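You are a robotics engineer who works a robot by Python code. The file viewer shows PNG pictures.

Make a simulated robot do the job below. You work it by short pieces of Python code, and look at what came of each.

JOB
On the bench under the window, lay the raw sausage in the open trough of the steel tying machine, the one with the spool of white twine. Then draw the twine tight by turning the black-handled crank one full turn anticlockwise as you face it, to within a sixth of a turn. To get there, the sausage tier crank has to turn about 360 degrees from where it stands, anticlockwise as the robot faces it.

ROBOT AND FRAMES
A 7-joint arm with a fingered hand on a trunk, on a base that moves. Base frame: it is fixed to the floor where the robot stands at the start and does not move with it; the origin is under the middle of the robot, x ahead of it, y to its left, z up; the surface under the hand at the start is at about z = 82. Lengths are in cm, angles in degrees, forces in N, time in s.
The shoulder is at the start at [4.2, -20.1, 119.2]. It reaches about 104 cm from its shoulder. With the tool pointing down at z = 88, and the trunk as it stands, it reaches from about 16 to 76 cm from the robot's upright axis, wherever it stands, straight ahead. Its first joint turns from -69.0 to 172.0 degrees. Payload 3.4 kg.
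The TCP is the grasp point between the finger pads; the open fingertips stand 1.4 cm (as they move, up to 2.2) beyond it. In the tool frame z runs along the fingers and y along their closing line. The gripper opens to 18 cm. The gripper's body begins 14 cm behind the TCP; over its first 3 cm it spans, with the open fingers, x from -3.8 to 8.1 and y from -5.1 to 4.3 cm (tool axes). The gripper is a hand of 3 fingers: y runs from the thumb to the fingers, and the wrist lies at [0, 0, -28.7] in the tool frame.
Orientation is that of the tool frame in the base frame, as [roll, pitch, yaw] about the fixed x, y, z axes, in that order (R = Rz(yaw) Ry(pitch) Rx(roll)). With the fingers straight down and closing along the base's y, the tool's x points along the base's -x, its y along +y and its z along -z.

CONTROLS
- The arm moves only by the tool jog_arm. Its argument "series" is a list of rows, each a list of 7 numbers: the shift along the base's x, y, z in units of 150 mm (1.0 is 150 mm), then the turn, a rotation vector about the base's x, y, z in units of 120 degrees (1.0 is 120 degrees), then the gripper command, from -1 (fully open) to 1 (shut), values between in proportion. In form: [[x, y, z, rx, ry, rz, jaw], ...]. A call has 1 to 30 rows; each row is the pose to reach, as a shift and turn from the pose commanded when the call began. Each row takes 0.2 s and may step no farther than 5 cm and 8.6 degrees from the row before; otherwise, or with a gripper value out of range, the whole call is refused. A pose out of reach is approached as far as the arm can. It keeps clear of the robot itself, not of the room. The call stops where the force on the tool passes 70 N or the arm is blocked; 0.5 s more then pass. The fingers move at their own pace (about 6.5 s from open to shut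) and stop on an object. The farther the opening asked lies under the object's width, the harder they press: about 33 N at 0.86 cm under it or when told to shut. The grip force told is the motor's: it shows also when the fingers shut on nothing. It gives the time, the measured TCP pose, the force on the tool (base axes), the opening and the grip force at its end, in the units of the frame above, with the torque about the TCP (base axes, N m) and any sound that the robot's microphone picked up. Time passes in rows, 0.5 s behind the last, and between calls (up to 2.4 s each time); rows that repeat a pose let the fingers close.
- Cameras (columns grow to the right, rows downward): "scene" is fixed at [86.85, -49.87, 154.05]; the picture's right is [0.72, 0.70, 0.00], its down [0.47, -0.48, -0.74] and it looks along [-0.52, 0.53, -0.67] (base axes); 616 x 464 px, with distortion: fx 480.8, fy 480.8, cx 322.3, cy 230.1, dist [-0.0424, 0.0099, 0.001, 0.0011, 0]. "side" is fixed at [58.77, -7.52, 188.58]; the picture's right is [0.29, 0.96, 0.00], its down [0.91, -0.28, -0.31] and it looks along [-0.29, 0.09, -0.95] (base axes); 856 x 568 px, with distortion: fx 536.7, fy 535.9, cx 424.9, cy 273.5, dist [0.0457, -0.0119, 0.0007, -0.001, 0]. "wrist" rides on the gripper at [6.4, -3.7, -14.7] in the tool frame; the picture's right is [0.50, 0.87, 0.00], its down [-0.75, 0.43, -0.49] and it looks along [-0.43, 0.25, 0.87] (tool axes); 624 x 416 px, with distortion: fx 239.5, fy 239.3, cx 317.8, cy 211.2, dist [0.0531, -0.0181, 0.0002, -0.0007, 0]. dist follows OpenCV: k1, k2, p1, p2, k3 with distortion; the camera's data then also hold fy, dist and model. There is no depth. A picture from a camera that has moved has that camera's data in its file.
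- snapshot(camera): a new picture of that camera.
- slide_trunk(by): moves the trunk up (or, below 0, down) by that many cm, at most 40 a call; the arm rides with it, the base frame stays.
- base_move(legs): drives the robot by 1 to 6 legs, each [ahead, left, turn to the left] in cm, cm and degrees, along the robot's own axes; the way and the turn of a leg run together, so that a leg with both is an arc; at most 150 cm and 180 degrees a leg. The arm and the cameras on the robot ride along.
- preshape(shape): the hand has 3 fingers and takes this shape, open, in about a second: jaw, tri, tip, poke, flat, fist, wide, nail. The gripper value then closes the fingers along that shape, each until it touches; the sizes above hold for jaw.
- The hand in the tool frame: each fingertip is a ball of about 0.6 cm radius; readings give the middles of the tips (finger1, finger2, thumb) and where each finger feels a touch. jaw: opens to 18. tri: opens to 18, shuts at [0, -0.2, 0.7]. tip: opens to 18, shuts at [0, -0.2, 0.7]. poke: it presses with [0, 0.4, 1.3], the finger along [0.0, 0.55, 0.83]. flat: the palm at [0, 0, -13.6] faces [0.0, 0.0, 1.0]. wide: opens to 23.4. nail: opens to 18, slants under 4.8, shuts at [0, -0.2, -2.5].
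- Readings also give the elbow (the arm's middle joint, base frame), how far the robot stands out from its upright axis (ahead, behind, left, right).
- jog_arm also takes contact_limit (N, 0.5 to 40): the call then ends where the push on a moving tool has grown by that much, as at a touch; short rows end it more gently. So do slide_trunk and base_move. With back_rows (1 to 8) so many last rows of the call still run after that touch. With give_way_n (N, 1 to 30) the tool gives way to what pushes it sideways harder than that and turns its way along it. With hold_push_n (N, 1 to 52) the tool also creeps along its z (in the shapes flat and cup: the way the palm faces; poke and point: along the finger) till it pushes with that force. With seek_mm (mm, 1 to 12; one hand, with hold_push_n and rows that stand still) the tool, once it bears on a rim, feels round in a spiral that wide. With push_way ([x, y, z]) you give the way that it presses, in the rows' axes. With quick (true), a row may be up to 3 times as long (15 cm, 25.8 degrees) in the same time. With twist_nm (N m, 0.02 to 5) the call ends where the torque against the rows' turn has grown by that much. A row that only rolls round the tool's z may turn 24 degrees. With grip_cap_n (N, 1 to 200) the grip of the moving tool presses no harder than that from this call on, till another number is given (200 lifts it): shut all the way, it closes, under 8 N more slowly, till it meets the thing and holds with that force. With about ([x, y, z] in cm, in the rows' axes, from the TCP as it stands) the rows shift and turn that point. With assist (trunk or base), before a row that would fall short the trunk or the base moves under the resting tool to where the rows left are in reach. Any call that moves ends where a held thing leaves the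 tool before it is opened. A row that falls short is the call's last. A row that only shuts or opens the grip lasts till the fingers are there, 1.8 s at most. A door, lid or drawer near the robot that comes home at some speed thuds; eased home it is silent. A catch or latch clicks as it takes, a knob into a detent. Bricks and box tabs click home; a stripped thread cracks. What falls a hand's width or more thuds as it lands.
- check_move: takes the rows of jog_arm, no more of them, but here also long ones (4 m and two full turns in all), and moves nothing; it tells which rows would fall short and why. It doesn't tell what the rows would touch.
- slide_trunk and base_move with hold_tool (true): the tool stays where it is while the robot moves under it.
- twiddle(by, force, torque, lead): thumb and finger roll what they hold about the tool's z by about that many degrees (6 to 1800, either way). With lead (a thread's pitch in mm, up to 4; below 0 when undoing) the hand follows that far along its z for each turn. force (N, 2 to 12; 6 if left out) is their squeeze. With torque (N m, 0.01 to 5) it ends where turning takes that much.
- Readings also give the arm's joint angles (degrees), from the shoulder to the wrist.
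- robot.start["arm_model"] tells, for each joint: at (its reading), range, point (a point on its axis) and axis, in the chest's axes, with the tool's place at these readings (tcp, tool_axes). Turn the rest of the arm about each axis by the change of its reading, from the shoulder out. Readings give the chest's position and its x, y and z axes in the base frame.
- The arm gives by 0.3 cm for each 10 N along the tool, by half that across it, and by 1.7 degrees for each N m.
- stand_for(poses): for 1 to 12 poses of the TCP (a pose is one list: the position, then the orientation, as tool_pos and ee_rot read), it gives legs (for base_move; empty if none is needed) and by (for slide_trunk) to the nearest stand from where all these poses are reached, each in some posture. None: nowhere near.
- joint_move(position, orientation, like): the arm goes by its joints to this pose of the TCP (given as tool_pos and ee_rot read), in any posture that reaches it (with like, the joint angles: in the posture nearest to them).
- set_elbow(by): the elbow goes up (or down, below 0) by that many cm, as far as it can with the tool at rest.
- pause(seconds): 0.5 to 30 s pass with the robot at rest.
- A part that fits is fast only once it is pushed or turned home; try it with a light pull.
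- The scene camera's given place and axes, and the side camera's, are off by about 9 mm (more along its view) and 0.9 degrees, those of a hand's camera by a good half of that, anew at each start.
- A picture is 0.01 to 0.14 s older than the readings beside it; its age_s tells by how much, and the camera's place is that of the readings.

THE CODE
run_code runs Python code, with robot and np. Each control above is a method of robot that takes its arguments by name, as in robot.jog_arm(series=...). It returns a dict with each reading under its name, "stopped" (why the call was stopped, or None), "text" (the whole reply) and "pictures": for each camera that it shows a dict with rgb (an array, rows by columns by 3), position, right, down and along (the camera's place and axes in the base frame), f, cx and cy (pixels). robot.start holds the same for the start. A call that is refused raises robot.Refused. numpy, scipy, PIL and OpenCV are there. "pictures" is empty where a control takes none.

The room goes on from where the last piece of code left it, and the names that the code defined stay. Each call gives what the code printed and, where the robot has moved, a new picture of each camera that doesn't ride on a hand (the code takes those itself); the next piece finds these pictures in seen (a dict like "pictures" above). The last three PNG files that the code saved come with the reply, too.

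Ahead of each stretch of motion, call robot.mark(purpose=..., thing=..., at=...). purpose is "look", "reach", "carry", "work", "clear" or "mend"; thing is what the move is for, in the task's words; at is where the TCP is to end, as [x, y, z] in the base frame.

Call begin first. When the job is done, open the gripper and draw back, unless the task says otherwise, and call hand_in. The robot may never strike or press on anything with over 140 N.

Request:
begin()

```text
The code runs in /workdir/runs/start0.
clock: 0.0
tool_pos: [41.68, -15.61, 121.85]
ee_rot: [180.0, 0.0, 179.8]
wrist_force: [-0.1, 0.5, 0.1]
ft_torque: [-0.01, 0.01, 0.01]
grip_width: 17.99
gripper_force: 0.1
shape: jaw
fingertips: [[8.29, 4.83, 0.71], [-8.29, 4.78, 0.71], [0.03, -9.6, 0.74]]
joint angles: [-9.9, 147.1, 34.1, 101.9, -35.2, 85.6, 125.2]
elbow: [14.64, -39.48, 150.7]
trunk travel left (down, up): [-29.9, 24.3]
robot x, y, heading: [0.18, 0.31, -0.0]
stands out: [50.9, 28.8, 26.2, 48.6]
chest position: [2.5, -0.49, 119.33]
chest axes: [[0.9972, 0.0003, -0.0752], [0.0, 1.0, 0.0039], [0.0752, -0.0039, 0.9972]]
at 0 s; pictures: scene, side
```

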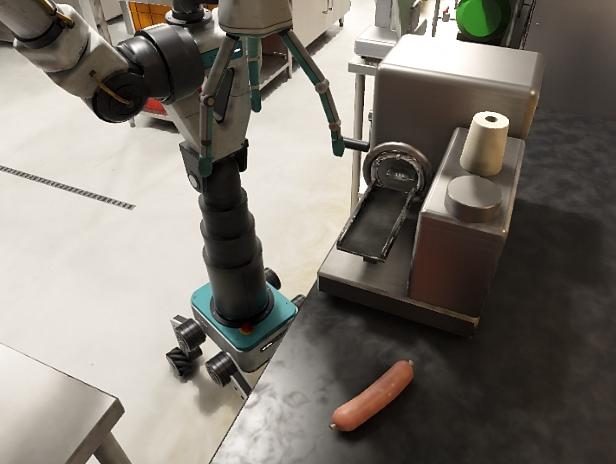

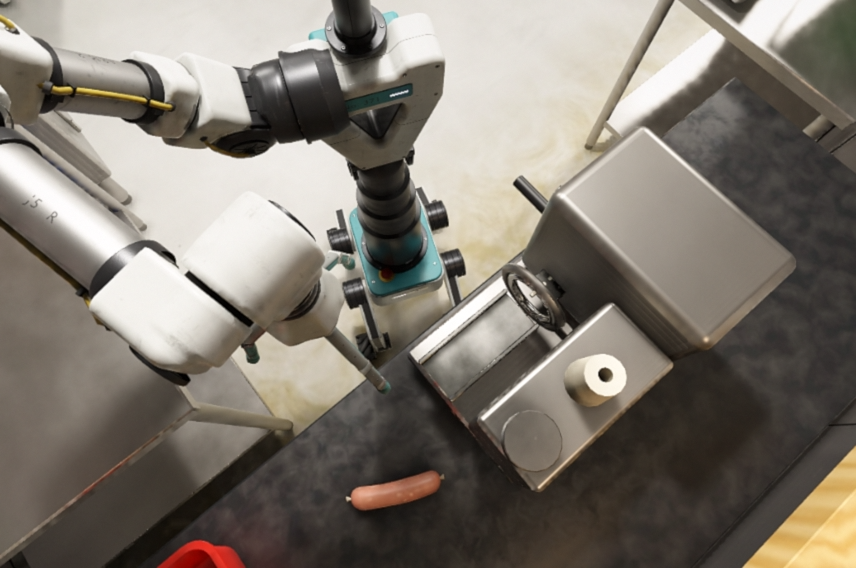

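```python
from PIL import Image
import json
print(robot.start.keys())
for k,v in robot.start.items():
    if k!='pictures': print(k, v)
P=robot.start['pictures']
for k,v in P.items():
    print(k,{a:b for a,b in v.items() if a!='rgb'})
w=robot.snapshot(camera='wrist')
print(w.keys())
W0=w['pictures']['wrist']
print({a:b for a,b in W0.items() if a!='rgb'})
Image.fromarray(W0['rgb']).resize((1248,832),Image.LANCZOS).save('w.png')
Image.fromarray(P['scene']['rgb']).crop((280,20,580,460)).resize((900,1320),Image.LANCZOS).save('sc.png')
Image.fromarray(P['side']['rgb']).crop((320,110,820,540)).resize((1500,1290),Image.LANCZOS).save('si.png')
```

```text
dict_keys(['stopped', 'text', 'clock', 'tool_pos', 'ee_rot', 'wrist_force', 'ft_torque', 'grip_width', 'gripper_force', 'shape', 'fingertips', 'joint angles', 'elbow', 'trunk travel left (down, up)', 'robot x, y, heading', 'stands out', 'chest position', 'chest axes', 'pictures', 'arm_model'])
stopped None
text clock: 0.0
tool_pos: [41.68, -15.61, 121.85]
ee_rot: [180.0, 0.0, 179.8]
wrist_force: [-0.1, 0.5, 0.1]
ft_torque: [-0.01, 0.01, 0.01]
grip_width: 17.99
gripper_force: 0.1
shape: jaw
fingertips: [[8.29, 4.83, 0.71], [-8.29, 4.78, 0.71], [0.03, -9.6, 0.74]]
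joint angles: [-9.9, 147.1, 34.1, 101.9, -35.2, 85.6, 125.2]
elbow: [14.64, -39.48, 150.7]
trunk travel left (down, up): [-29.9, 24.3]
robot x, y, heading: [0.18, 0.31, -0.0]
stands out: [50.9, 28.8, 26.2, 48.6]
chest position: [2.5, -0.49, 119.33]
chest axes: [[0.9972, 0.0003, -0.0752], [0.0, 1.0, 0.0039], [0.0752, -0.0039, 0.9972]]
clock 0.0
tool_pos [41.68, -15.61, 121.85]
ee_rot [180.0, 0.0, 179.8]
wrist_force [-0.1, 0.5, 0.1]
ft_torque [-0.01, 0.01, 0.01]
grip_width 17.99
gripper_force 0.1
shape jaw
fingertips [[8.29, 4.83, 0.71], [-8.29, 4.78, 0.71], [0.03, -9.6, 0.74]]
joint angles [-9.9, 147.1, 34.1, 101.9, -35.2, 85.6, 125.2]
elbow [14.64, -39.48, 150.7]
trunk travel left (down, up) [-29.9, 24.3]
robot x, y, heading [0.18, 0.31, -0.0]
stands out [50.9, 28.8, 26.2, 48.6]
chest position [2.5, -0.49, 119.33]
chest axes [[0.9972, 0.0003, -0.0752], [0.0, 1.0, 0.0039], [0.0752, -0.0039, 0.9972]]
arm_model {'at': [-9.89, 147.09, 34.11, 101.91, -35.24, 85.59, 125.18], 'range': [[-66.0, 170.0], [-23.0, 147.0], [-147.0, 147.0], [2.0, 144.0], [-164.0, 164.0], [-115.0, 115.0], [-172.0, 172.0]], 'point': [[1.71, -12.14, 0.09], [1.71, -19.63, 0.12], [3.35, -25.87, 9.7], [9.96, -38.9, 32.55], [20.3, -33.78, 35.07], [36.3, -14.52, 34.35], [36.73, -14.55, 28.86]], 'axis': [[-0.0003, -1.0, 0.0039], [-0.9855, 0.001, 0.1694], [0.1421, -0.5402, 0.8295], [-0.4763, 0.6973, 0.5357], [0.8197, 0.5725, -0.0164], [-0.5726, 0.8184, -0.0496], [0.078, -0.0059, -0.9969]], 'slides': [False, False, False, False, False, False, False], 'tcp': [38.54, -14.69, 5.71], 'tool_axes': [[-0.997, 0.0019, -0.078], [0.0023, 1.0, -0.0057], [0.078, -0.0059, -0.9969]]}
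scene {'position': array([ 86.85, -49.87, 154.05]), 'right': array([0.7167, 0.6974, 0.    ]), 'down': array([ 0.4662, -0.4791, -0.7438]), 'along': array([-0.5187,  0.5331, -0.6684]), 'f': 480.8, 'cx': 322.3, 'cy': 230.1, 'fy': 480.8, 'dist': array([-0.0424,  0.0099,  0.001 ,  0.0011,  0.    ]), 'model': 'radial', 'age_s': 0.098}
wrist {'position': array([ 35.16, -19.48, 136.46]), 'right': array([-0.4991,  0.8666,  0.0016]), 'down': array([0.754 , 0.4334, 0.4934]), 'along': array([ 0.4269,  0.2475, -0.8698]), 'f': 239.5, 'cx': 317.8, 'cy': 211.2, 'fy': 239.3, 'dist': array([ 0.0531, -0.0181,  0.0002, -0.0007,  0.    ]), 'model': 'radial', 'age_s': 0.075}
side {'position': array([ 58.77,  -7.52, 188.58]), 'right': array([0.2946, 0.9556, 0.    ]), 'down': array([ 0.9099, -0.2805, -0.3057]), 'along': array([-0.2921,  0.0901, -0.9521]), 'f': 536.7, 'cx': 424.9, 'cy': 273.5, 'fy': 535.9, 'dist': array([ 0.0457, -0.0119,  0.0007, -0.001 ,  0.    ]), 'model': 'radial', 'age_s': 0.107}
dict_keys(['stopped', 'text', 'taken', 'pictures'])
{'position': array([ 35.16, -19.48, 136.46]), 'right': array([-0.4991,  0.8666,  0.0016]), 'down': array([0.754 , 0.4334, 0.4934]), 'along': array([ 0.4269,  0.2475, -0.8698]), 'f': 239.5, 'cx': 317.8, 'cy': 211.2, 'fy': 239.3, 'dist': array([ 0.0531, -0.0181,  0.0002, -0.0007,  0.    ]), 'model': 'radial', 'age_s': 0.075}
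at 0 s; pictures: w.png, sc.png, si.png
```

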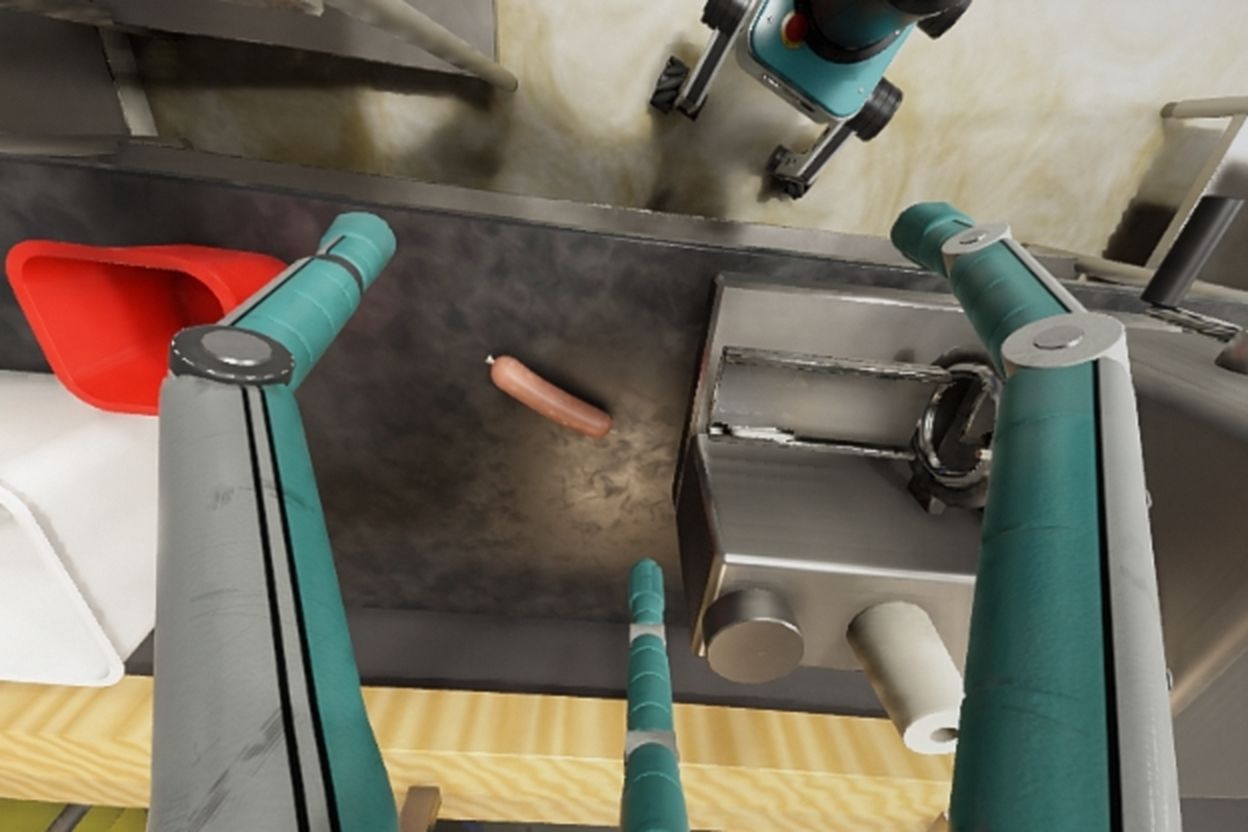

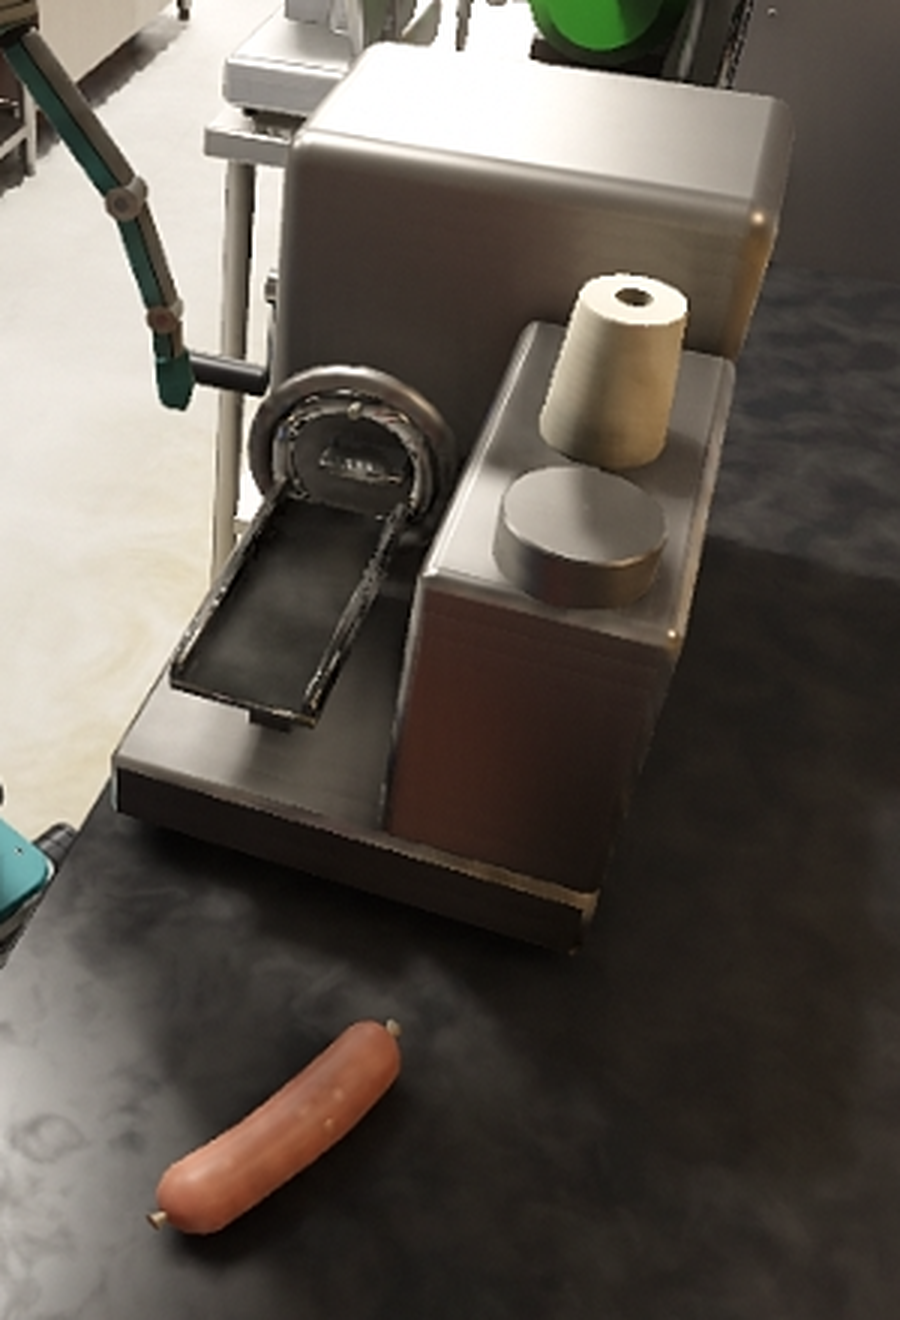

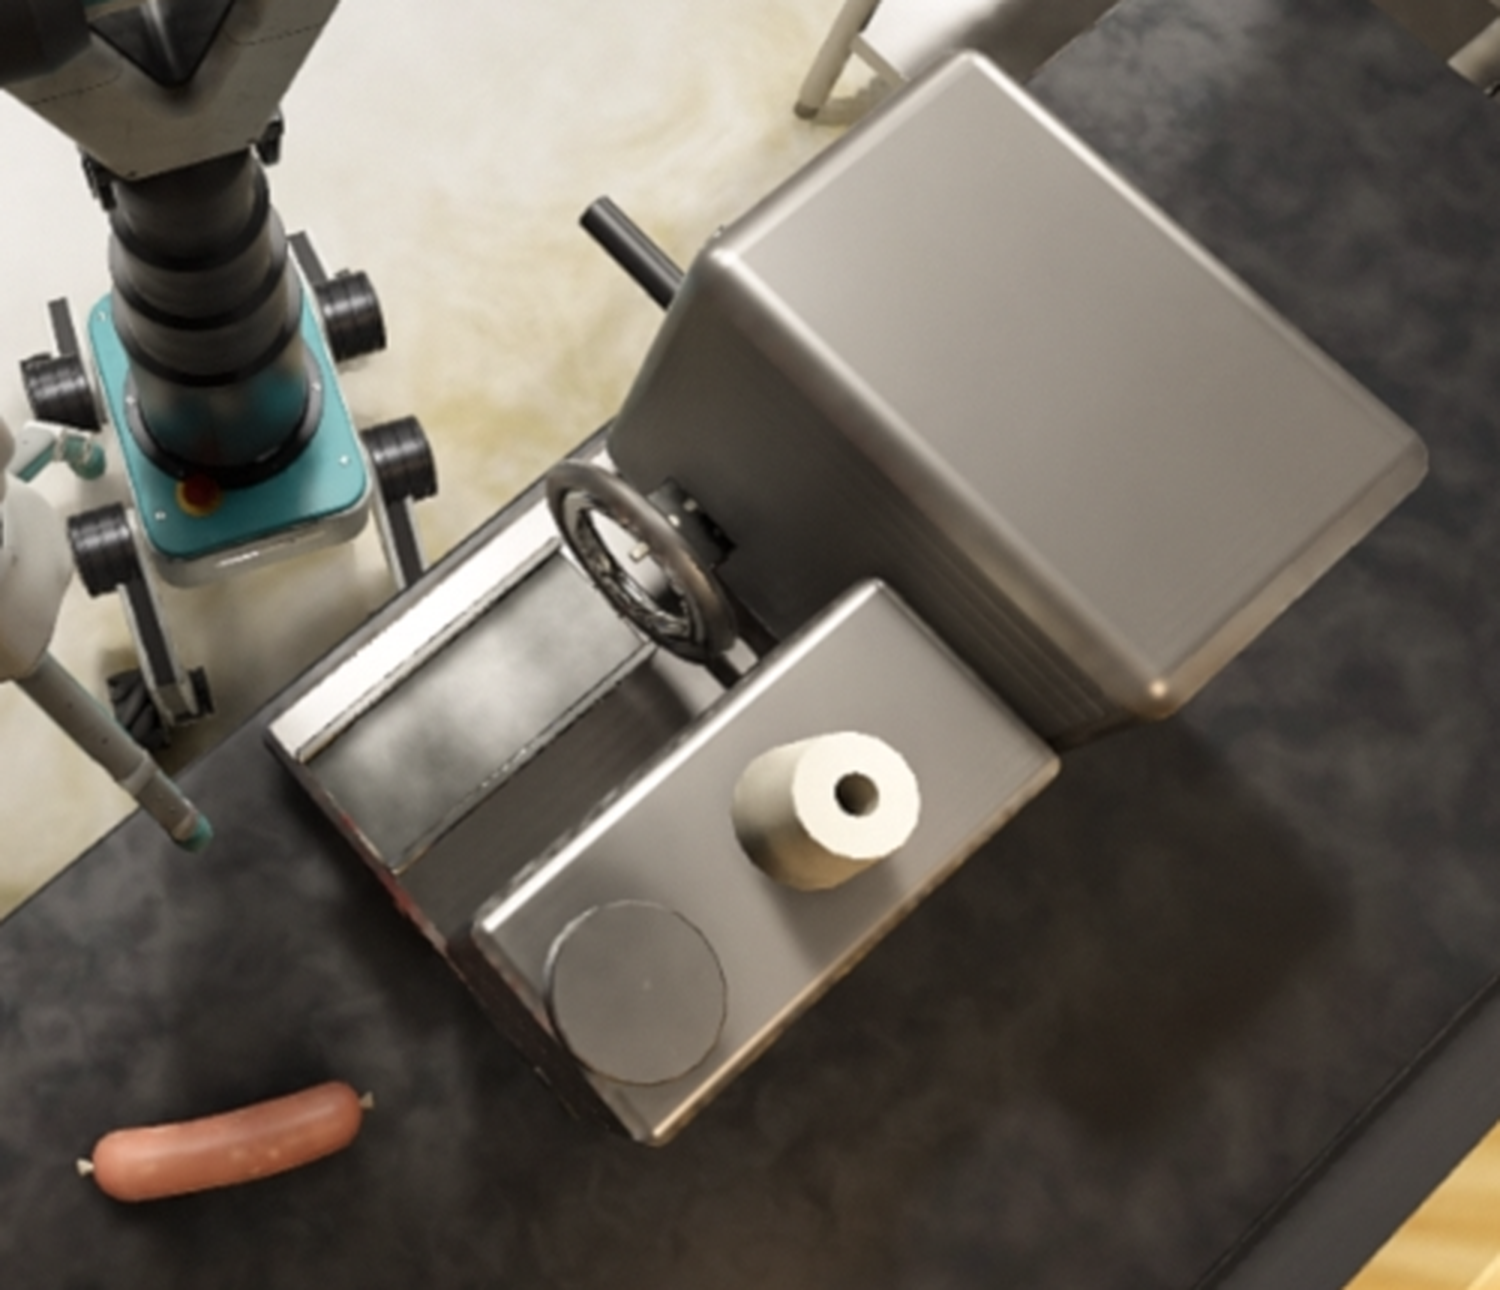

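```python
import cv2
from scipy.spatial.transform import Rotation as Rot
from scipy.optimize import least_squares
from PIL import ImageDraw
np.set_printoptions(precision=2,suppress=True)
def KK(c): return np.array([[c['f'],0,c['cx']],[0,c.get('fy',c['f']),c['cy']],[0,0,1.]])
def RR(c):
    R=np.array([c['right'],c['down'],c['along']],float)
    u,s,vt=np.linalg.svd(R); return u@vt
def ray(c,uv):
    p=cv2.undistortPoints(np.array([[uv]],float),KK(c),np.array(c['dist'],float))[0,0]
    d=RR(c).T@np.array([p[0],p[1],1.]); return np.array(c['position'],float),d/np.linalg.norm(d)
def proj(c,X):
    X=np.atleast_2d(np.array(X,float)); Y=(X-c['position'])@RR(c).T
    p,_=cv2.projectPoints(Y,np.zeros(3),np.zeros(3),KK(c),np.array(c['dist'],float)); return p[:,0]
def onz(c,uv,z):
    o,d=ray(c,uv); return o+d*(z-o[2])/d[2]
def tri(obs):
    A=np.zeros((3,3));b=np.zeros(3)
    for c,uv in obs:
        o,d=ray(c,uv);M=np.eye(3)-np.outer(d,d);A+=M;b+=M@o
    X=np.linalg.solve(A,b)
    return X,[np.round(proj(c,X)[0]-uv,1) for c,uv in obs]
def crop(c,box,s,name,pts=None,step=10,gam=1.0):
    a=c['rgb']
    if gam!=1: a=(255*(a/255.)**gam).astype(np.uint8)
    im=Image.fromarray(a).crop(box).resize(((box[2]-box[0])*s,(box[3]-box[1])*s),Image.BICUBIC)
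    d=ImageDraw.Draw(im)
    for x in range((box[0]//step+1)*step,box[2],step):
        X=(x-box[0]+.5)*s; d.line([X,0,X,8],fill=(0,255,0)); d.text((X+2,8),str(x),fill=(0,255,0))
        for y in range((box[1]//step+1)*step,box[3],step):
            Y=(y-box[1]+.5)*s; d.ellipse([X-1,Y-1,X+1,Y+1],fill=(0,255,0))
    for y in range((box[1]//step+1)*step,box[3],step):
        Y=(y-box[1]+.5)*s; d.line([0,Y,8,Y],fill=(0,255,0)); d.text((10,Y-5),str(y),fill=(0,255,0))
    if pts is not None:
        for p in proj(c,pts):
            X=(p[0]-box[0]+.5)*s;Y=(p[1]-box[1]+.5)*s; d.ellipse([X-3,Y-3,X+3,Y+3],outline=(255,0,255))
    im.save(name)
SC0,SI0=P['scene'],P['side']
crop(SC0,(310,100,450,300),7,'sc.png',gam=.7)
crop(SI0,(400,160,590,420),5,'si.png',gam=.8)
crop(W0,(330,80,624,300),5,'w.png',gam=.8)
```

```text
at 0 s; pictures: sc.png, si.png, w.png
```

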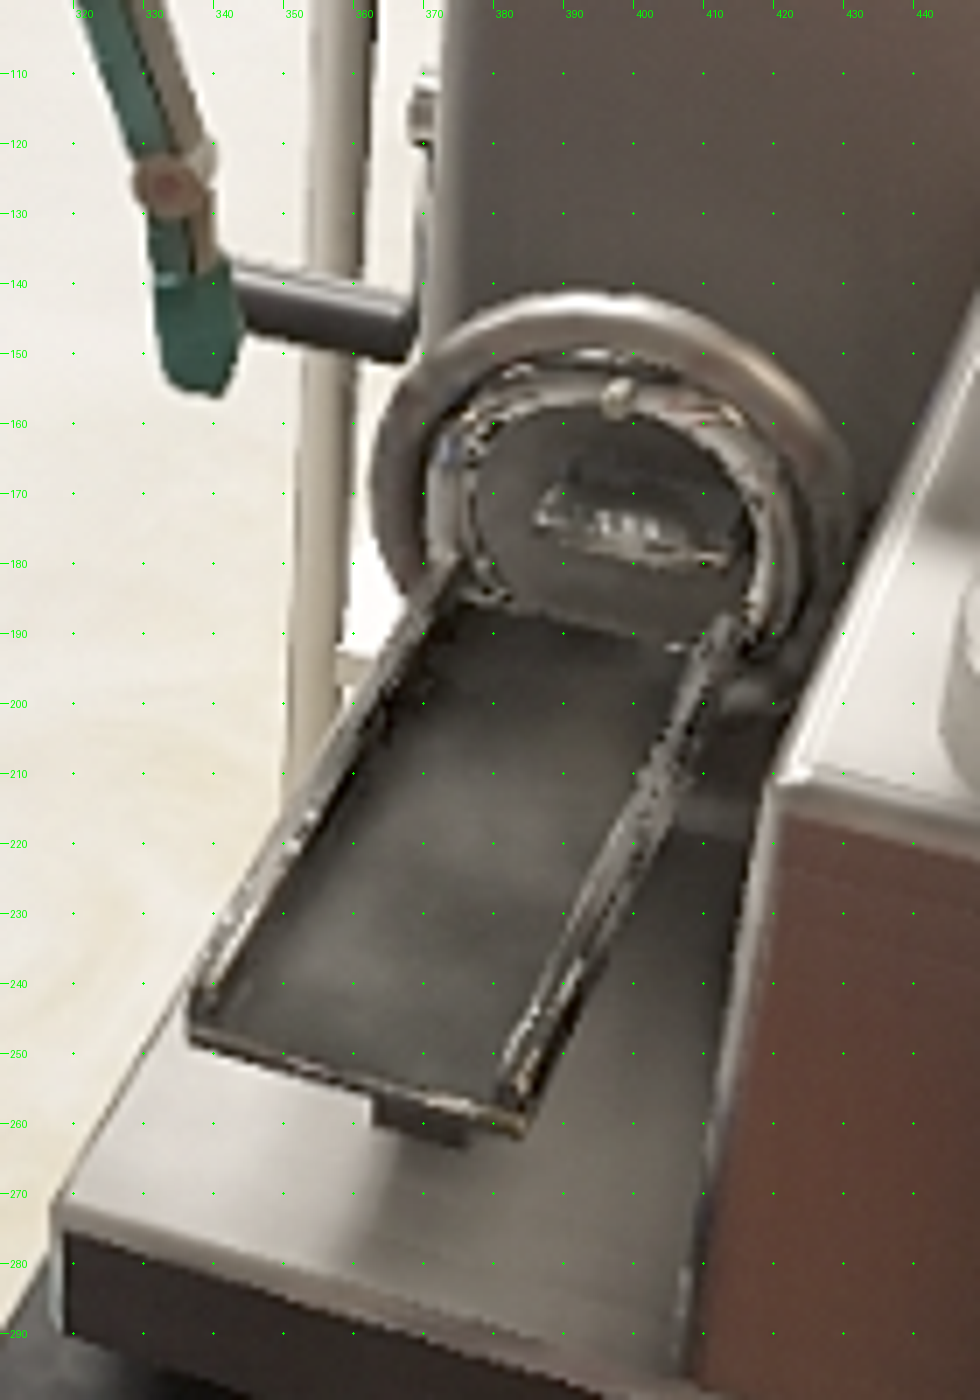

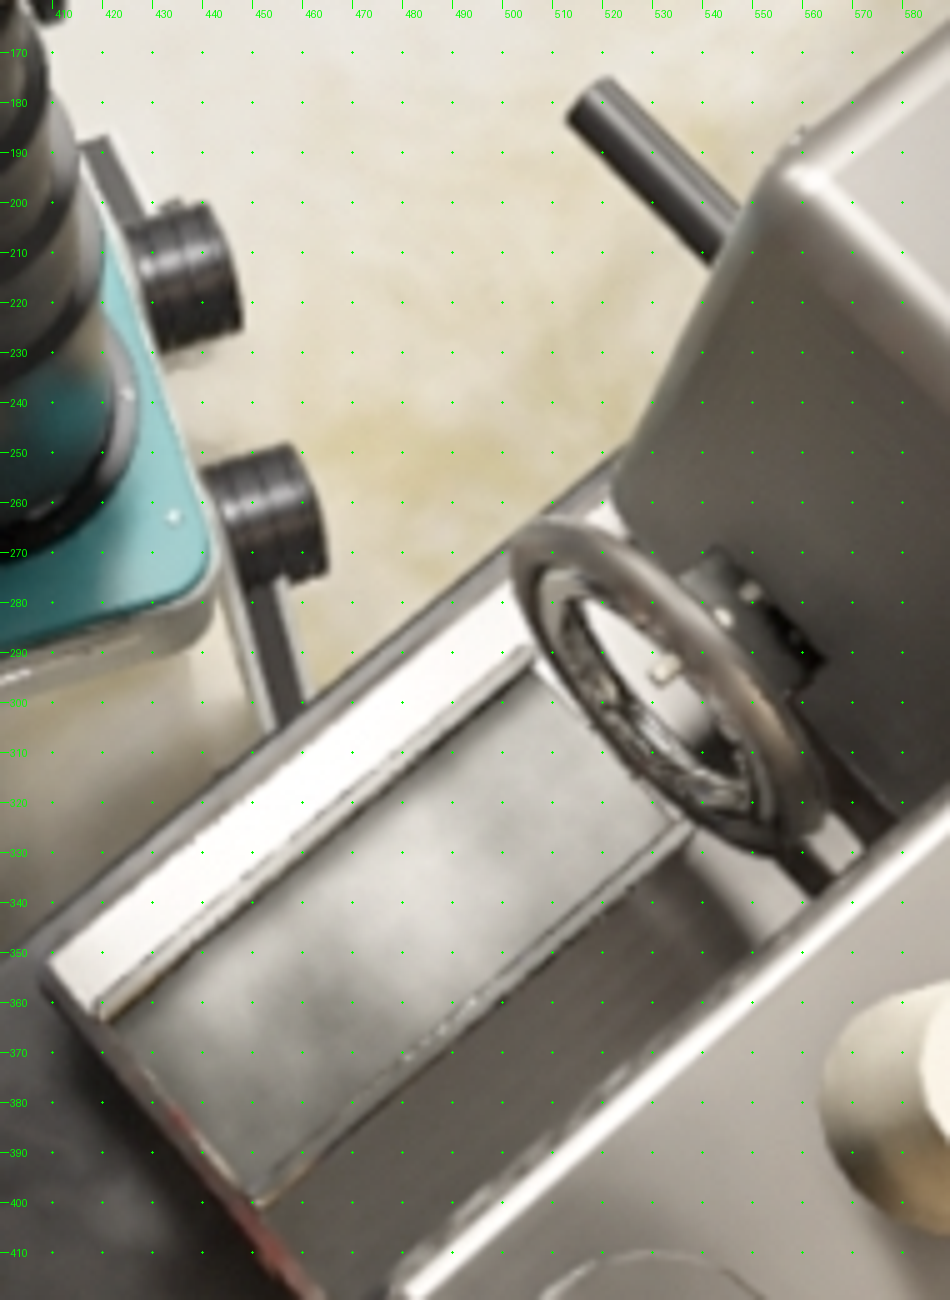

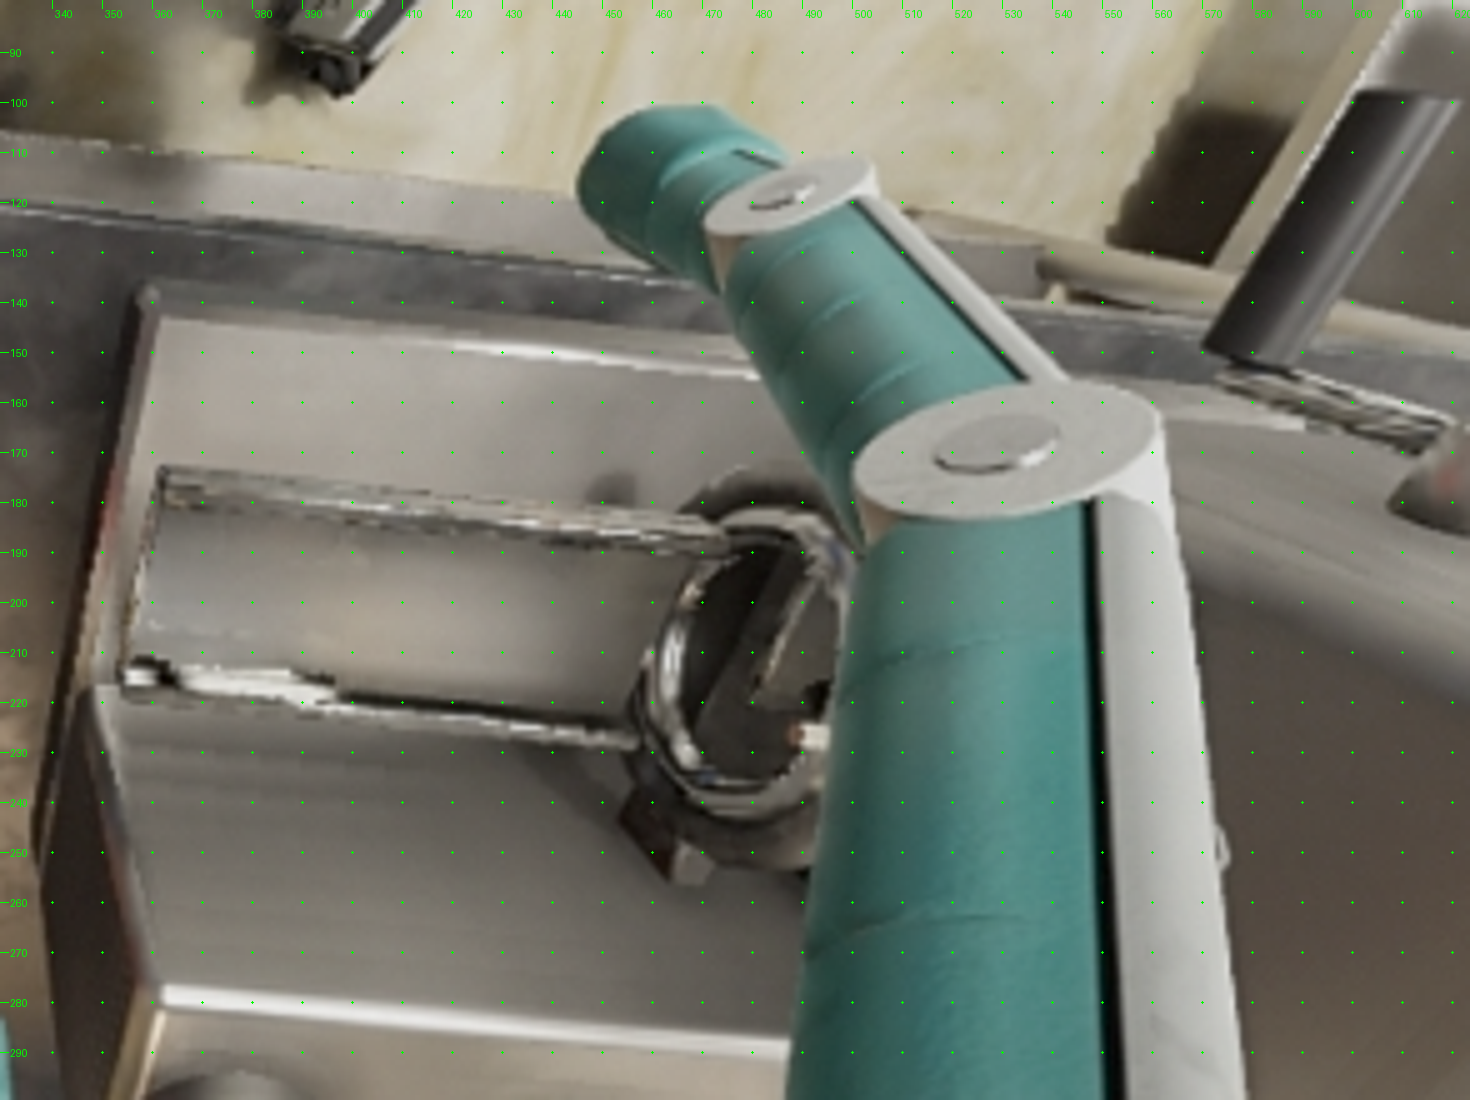

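```python
crop(SC0,(320,100,540,450),4,'sc.png',gam=.8)
crop(SI0,(335,340,640,520),5,'si.png',gam=.8)
crop(W0,(230,160,500,390),5,'w.png',gam=.8)
```

```text
at 0 s; pictures: sc.png, si.png, w.png
```

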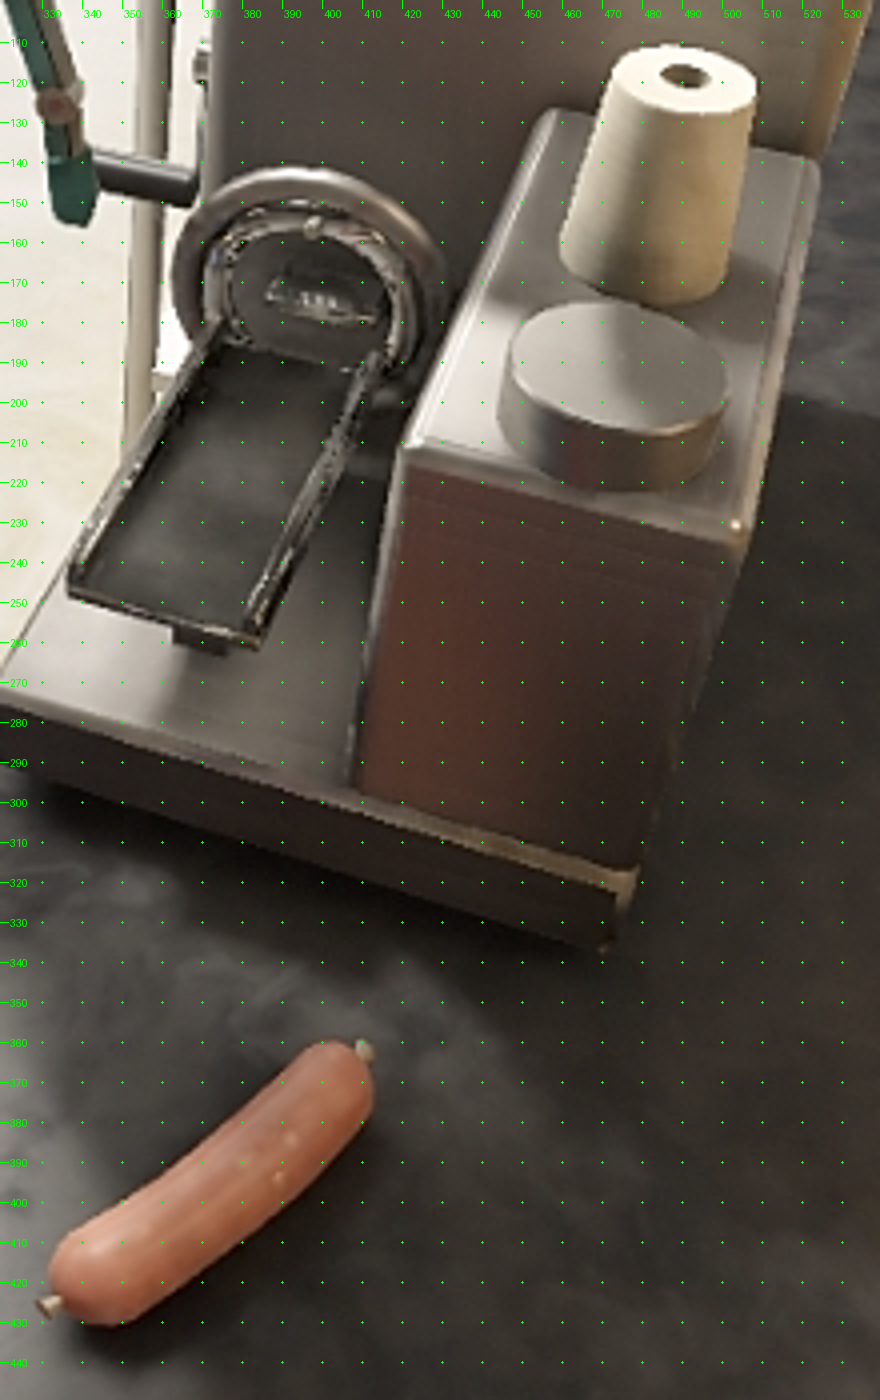

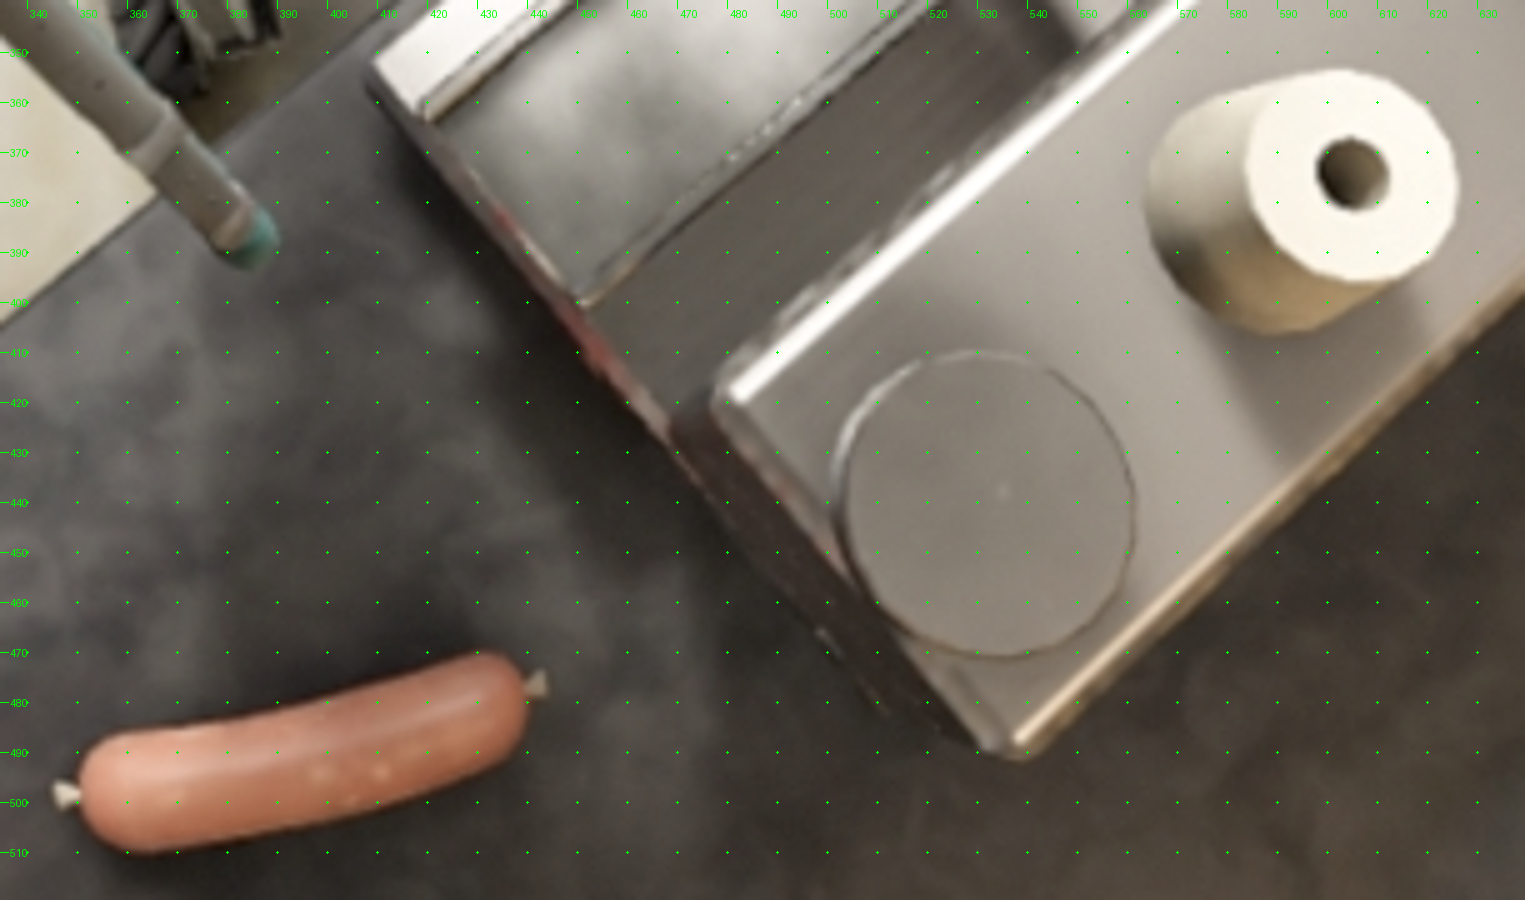

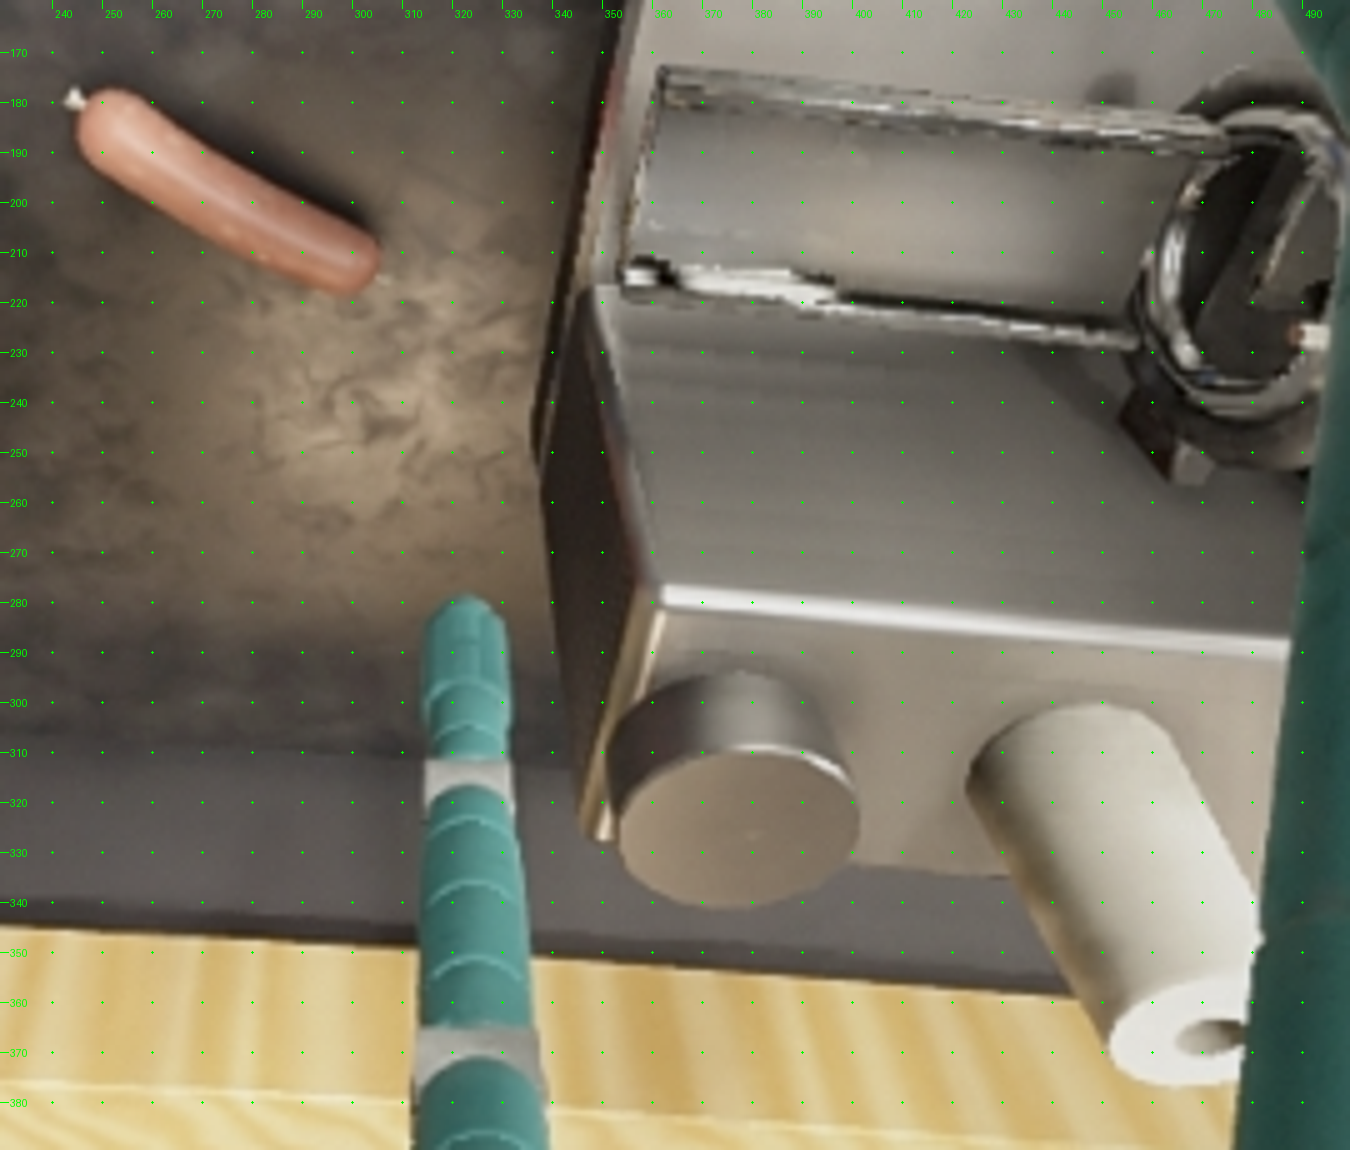

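```python
OB={
'sA':[(SC0,(331.5,425.7)),(SI0,(347.7,498.5)),(W0,(244.3,179.2))],
'sB':[(SC0,(410.7,362.2)),(SI0,(442,476.5)),(W0,(306,215.3))],
'spool':[(SC0,(490.7,118.3)),(SI0,(605.2,374.4)),(W0,(472,366.8))],
'disc':[(SC0,(474.2,191)),(SI0,(532.7,440.7)),(W0,(377.3,325))],
'pin':[(SC0,(397.5,157)),(SI0,(531,294.7)),(W0,(488.5,226.5))],
'trFN':[(SC0,(338,242)),(SI0,(419.5,362)),(W0,(362,175))],
'trBN':[(SC0,(383,254.5)),(SI0,(451,399.5)),(W0,(354.5,217))],
'trFF':[(SC0,(374.5,179.5)),(SI0,(505.5,289.5)),(W0,(474,185))],
'trBF':[(SC0,(413.5,188.5)),(SI0,(537.5,324.5)),(W0,(457,228))],
'boxFN':[(SC0,(422.5,211)),(SI0,(481,419.5)),(W0,(361.5,279))],
'boxBN':[(SC0,(503.5,231.5)),(SI0,(538,488)),(W0,(350,326.5))],
'baseFN':[(SC0,(318.5,272)),(SI0,(409,353)),(W0,(360,140))],
'hEnd':[(SI0,(517,179)),(W0,(611,98.5))],
'hRoot':[(SC0,(368,146.5)),(W0,(579.5,151))],
}
for k,o in OB.items(): print(k,*tri(o))
def TR(r): return Rot.from_euler('xyz',r['ee_rot'],degrees=True).as_matrix()
def tips(r): return np.array(r['tool_pos'])+np.array(r['fingertips'])@TR(r).T
T=tips(robot.start);print(T)
for c in (SC0,SI0,W0): print(proj(c,T))
crop(SC0,(180,70,360,190),7,'sc.png',pts=T)
crop(SI0,(230,235,410,405),6,'si.png',pts=T)
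crop(W0,(140,80,500,320),4,'w.png',pts=T)
```

```text
sA [ 63.29 -23.74  81.4 ] [array([-0.6, -0.2]), array([-0.2,  0.8]), array([0.5, 0.1])]
sB [65.03 -5.84 81.1 ] [array([-1.9, -0.2]), array([1.3, 1.2]), array([-0. ,  0.1])]
spool [ 57.19  18.91 115.85] [array([-3.9, -1.1]), array([ 5.3, -0.7]), array([-5.5, -1.2])]
disc [ 62.57   7.55 110.  ] [array([-2.5, -0.8]), array([ 3.8, -0.1]), array([-2.7, -0.6])]
pin [ 40.94  17.38 101.3 ] [array([-4.4,  0.4]), array([ 3.9, -0.6]), array([-2.8,  2. ])]
trFN [45.25 -4.1  95.25] [array([-3.9,  1.7]), array([ 1.2, -0.5]), array([0.7, 3.1])]
trBN [53.02 -0.76 95.45] [array([-2.7,  0.5]), array([2.1, 0.1]), array([-0.5,  0.9])]
trFF [37.13 15.17 94.69] [array([-5.6,  1.7]), array([ 3.5, -1.5]), array([-1.9,  4.3])]
trBF [45.18 18.25 95.41] [array([-4. , -0.1]), array([ 4.1, -0.7]), array([-3.2,  1.2])]
boxFN [ 57.74   1.85 106.56] [array([-2.1, -0.4]), array([2.7, 0.1]), array([-1.6, -0.1])]
boxBN [ 68.97   6.65 106.55] [array([-2.3, -1.9]), array([4. , 0.6]), array([-2.7, -1.5])]
baseFN [41.48 -5.3  85.55] [array([-3.6,  1.7]), array([ 0.4, -0.9]), array([1. , 3.5])]
hEnd [14.35 25.66 90.4 ] [array([-0.6, -2.2]), array([-3.5,  2.3])]
hRoot [20.98 34.2  87.03] [array([-1.4,  1.7]), array([2.4, 1.9])]
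[[ 33.41 -10.75 121.14]
 [ 49.99 -10.86 121.14]
 [ 41.62 -25.21 121.11]]
[[247.63 100.16]
 [328.41 141.79]
 [198.07 161.57]]
[[345.32 261.81]
 [378.08 383.13]
 [249.51 353.1 ]]
[[457.09 126.85]
 [318.29 292.5 ]
 [181.1  124.96]]
at 0 s; pictures: sc.png, si.png, w.png
```

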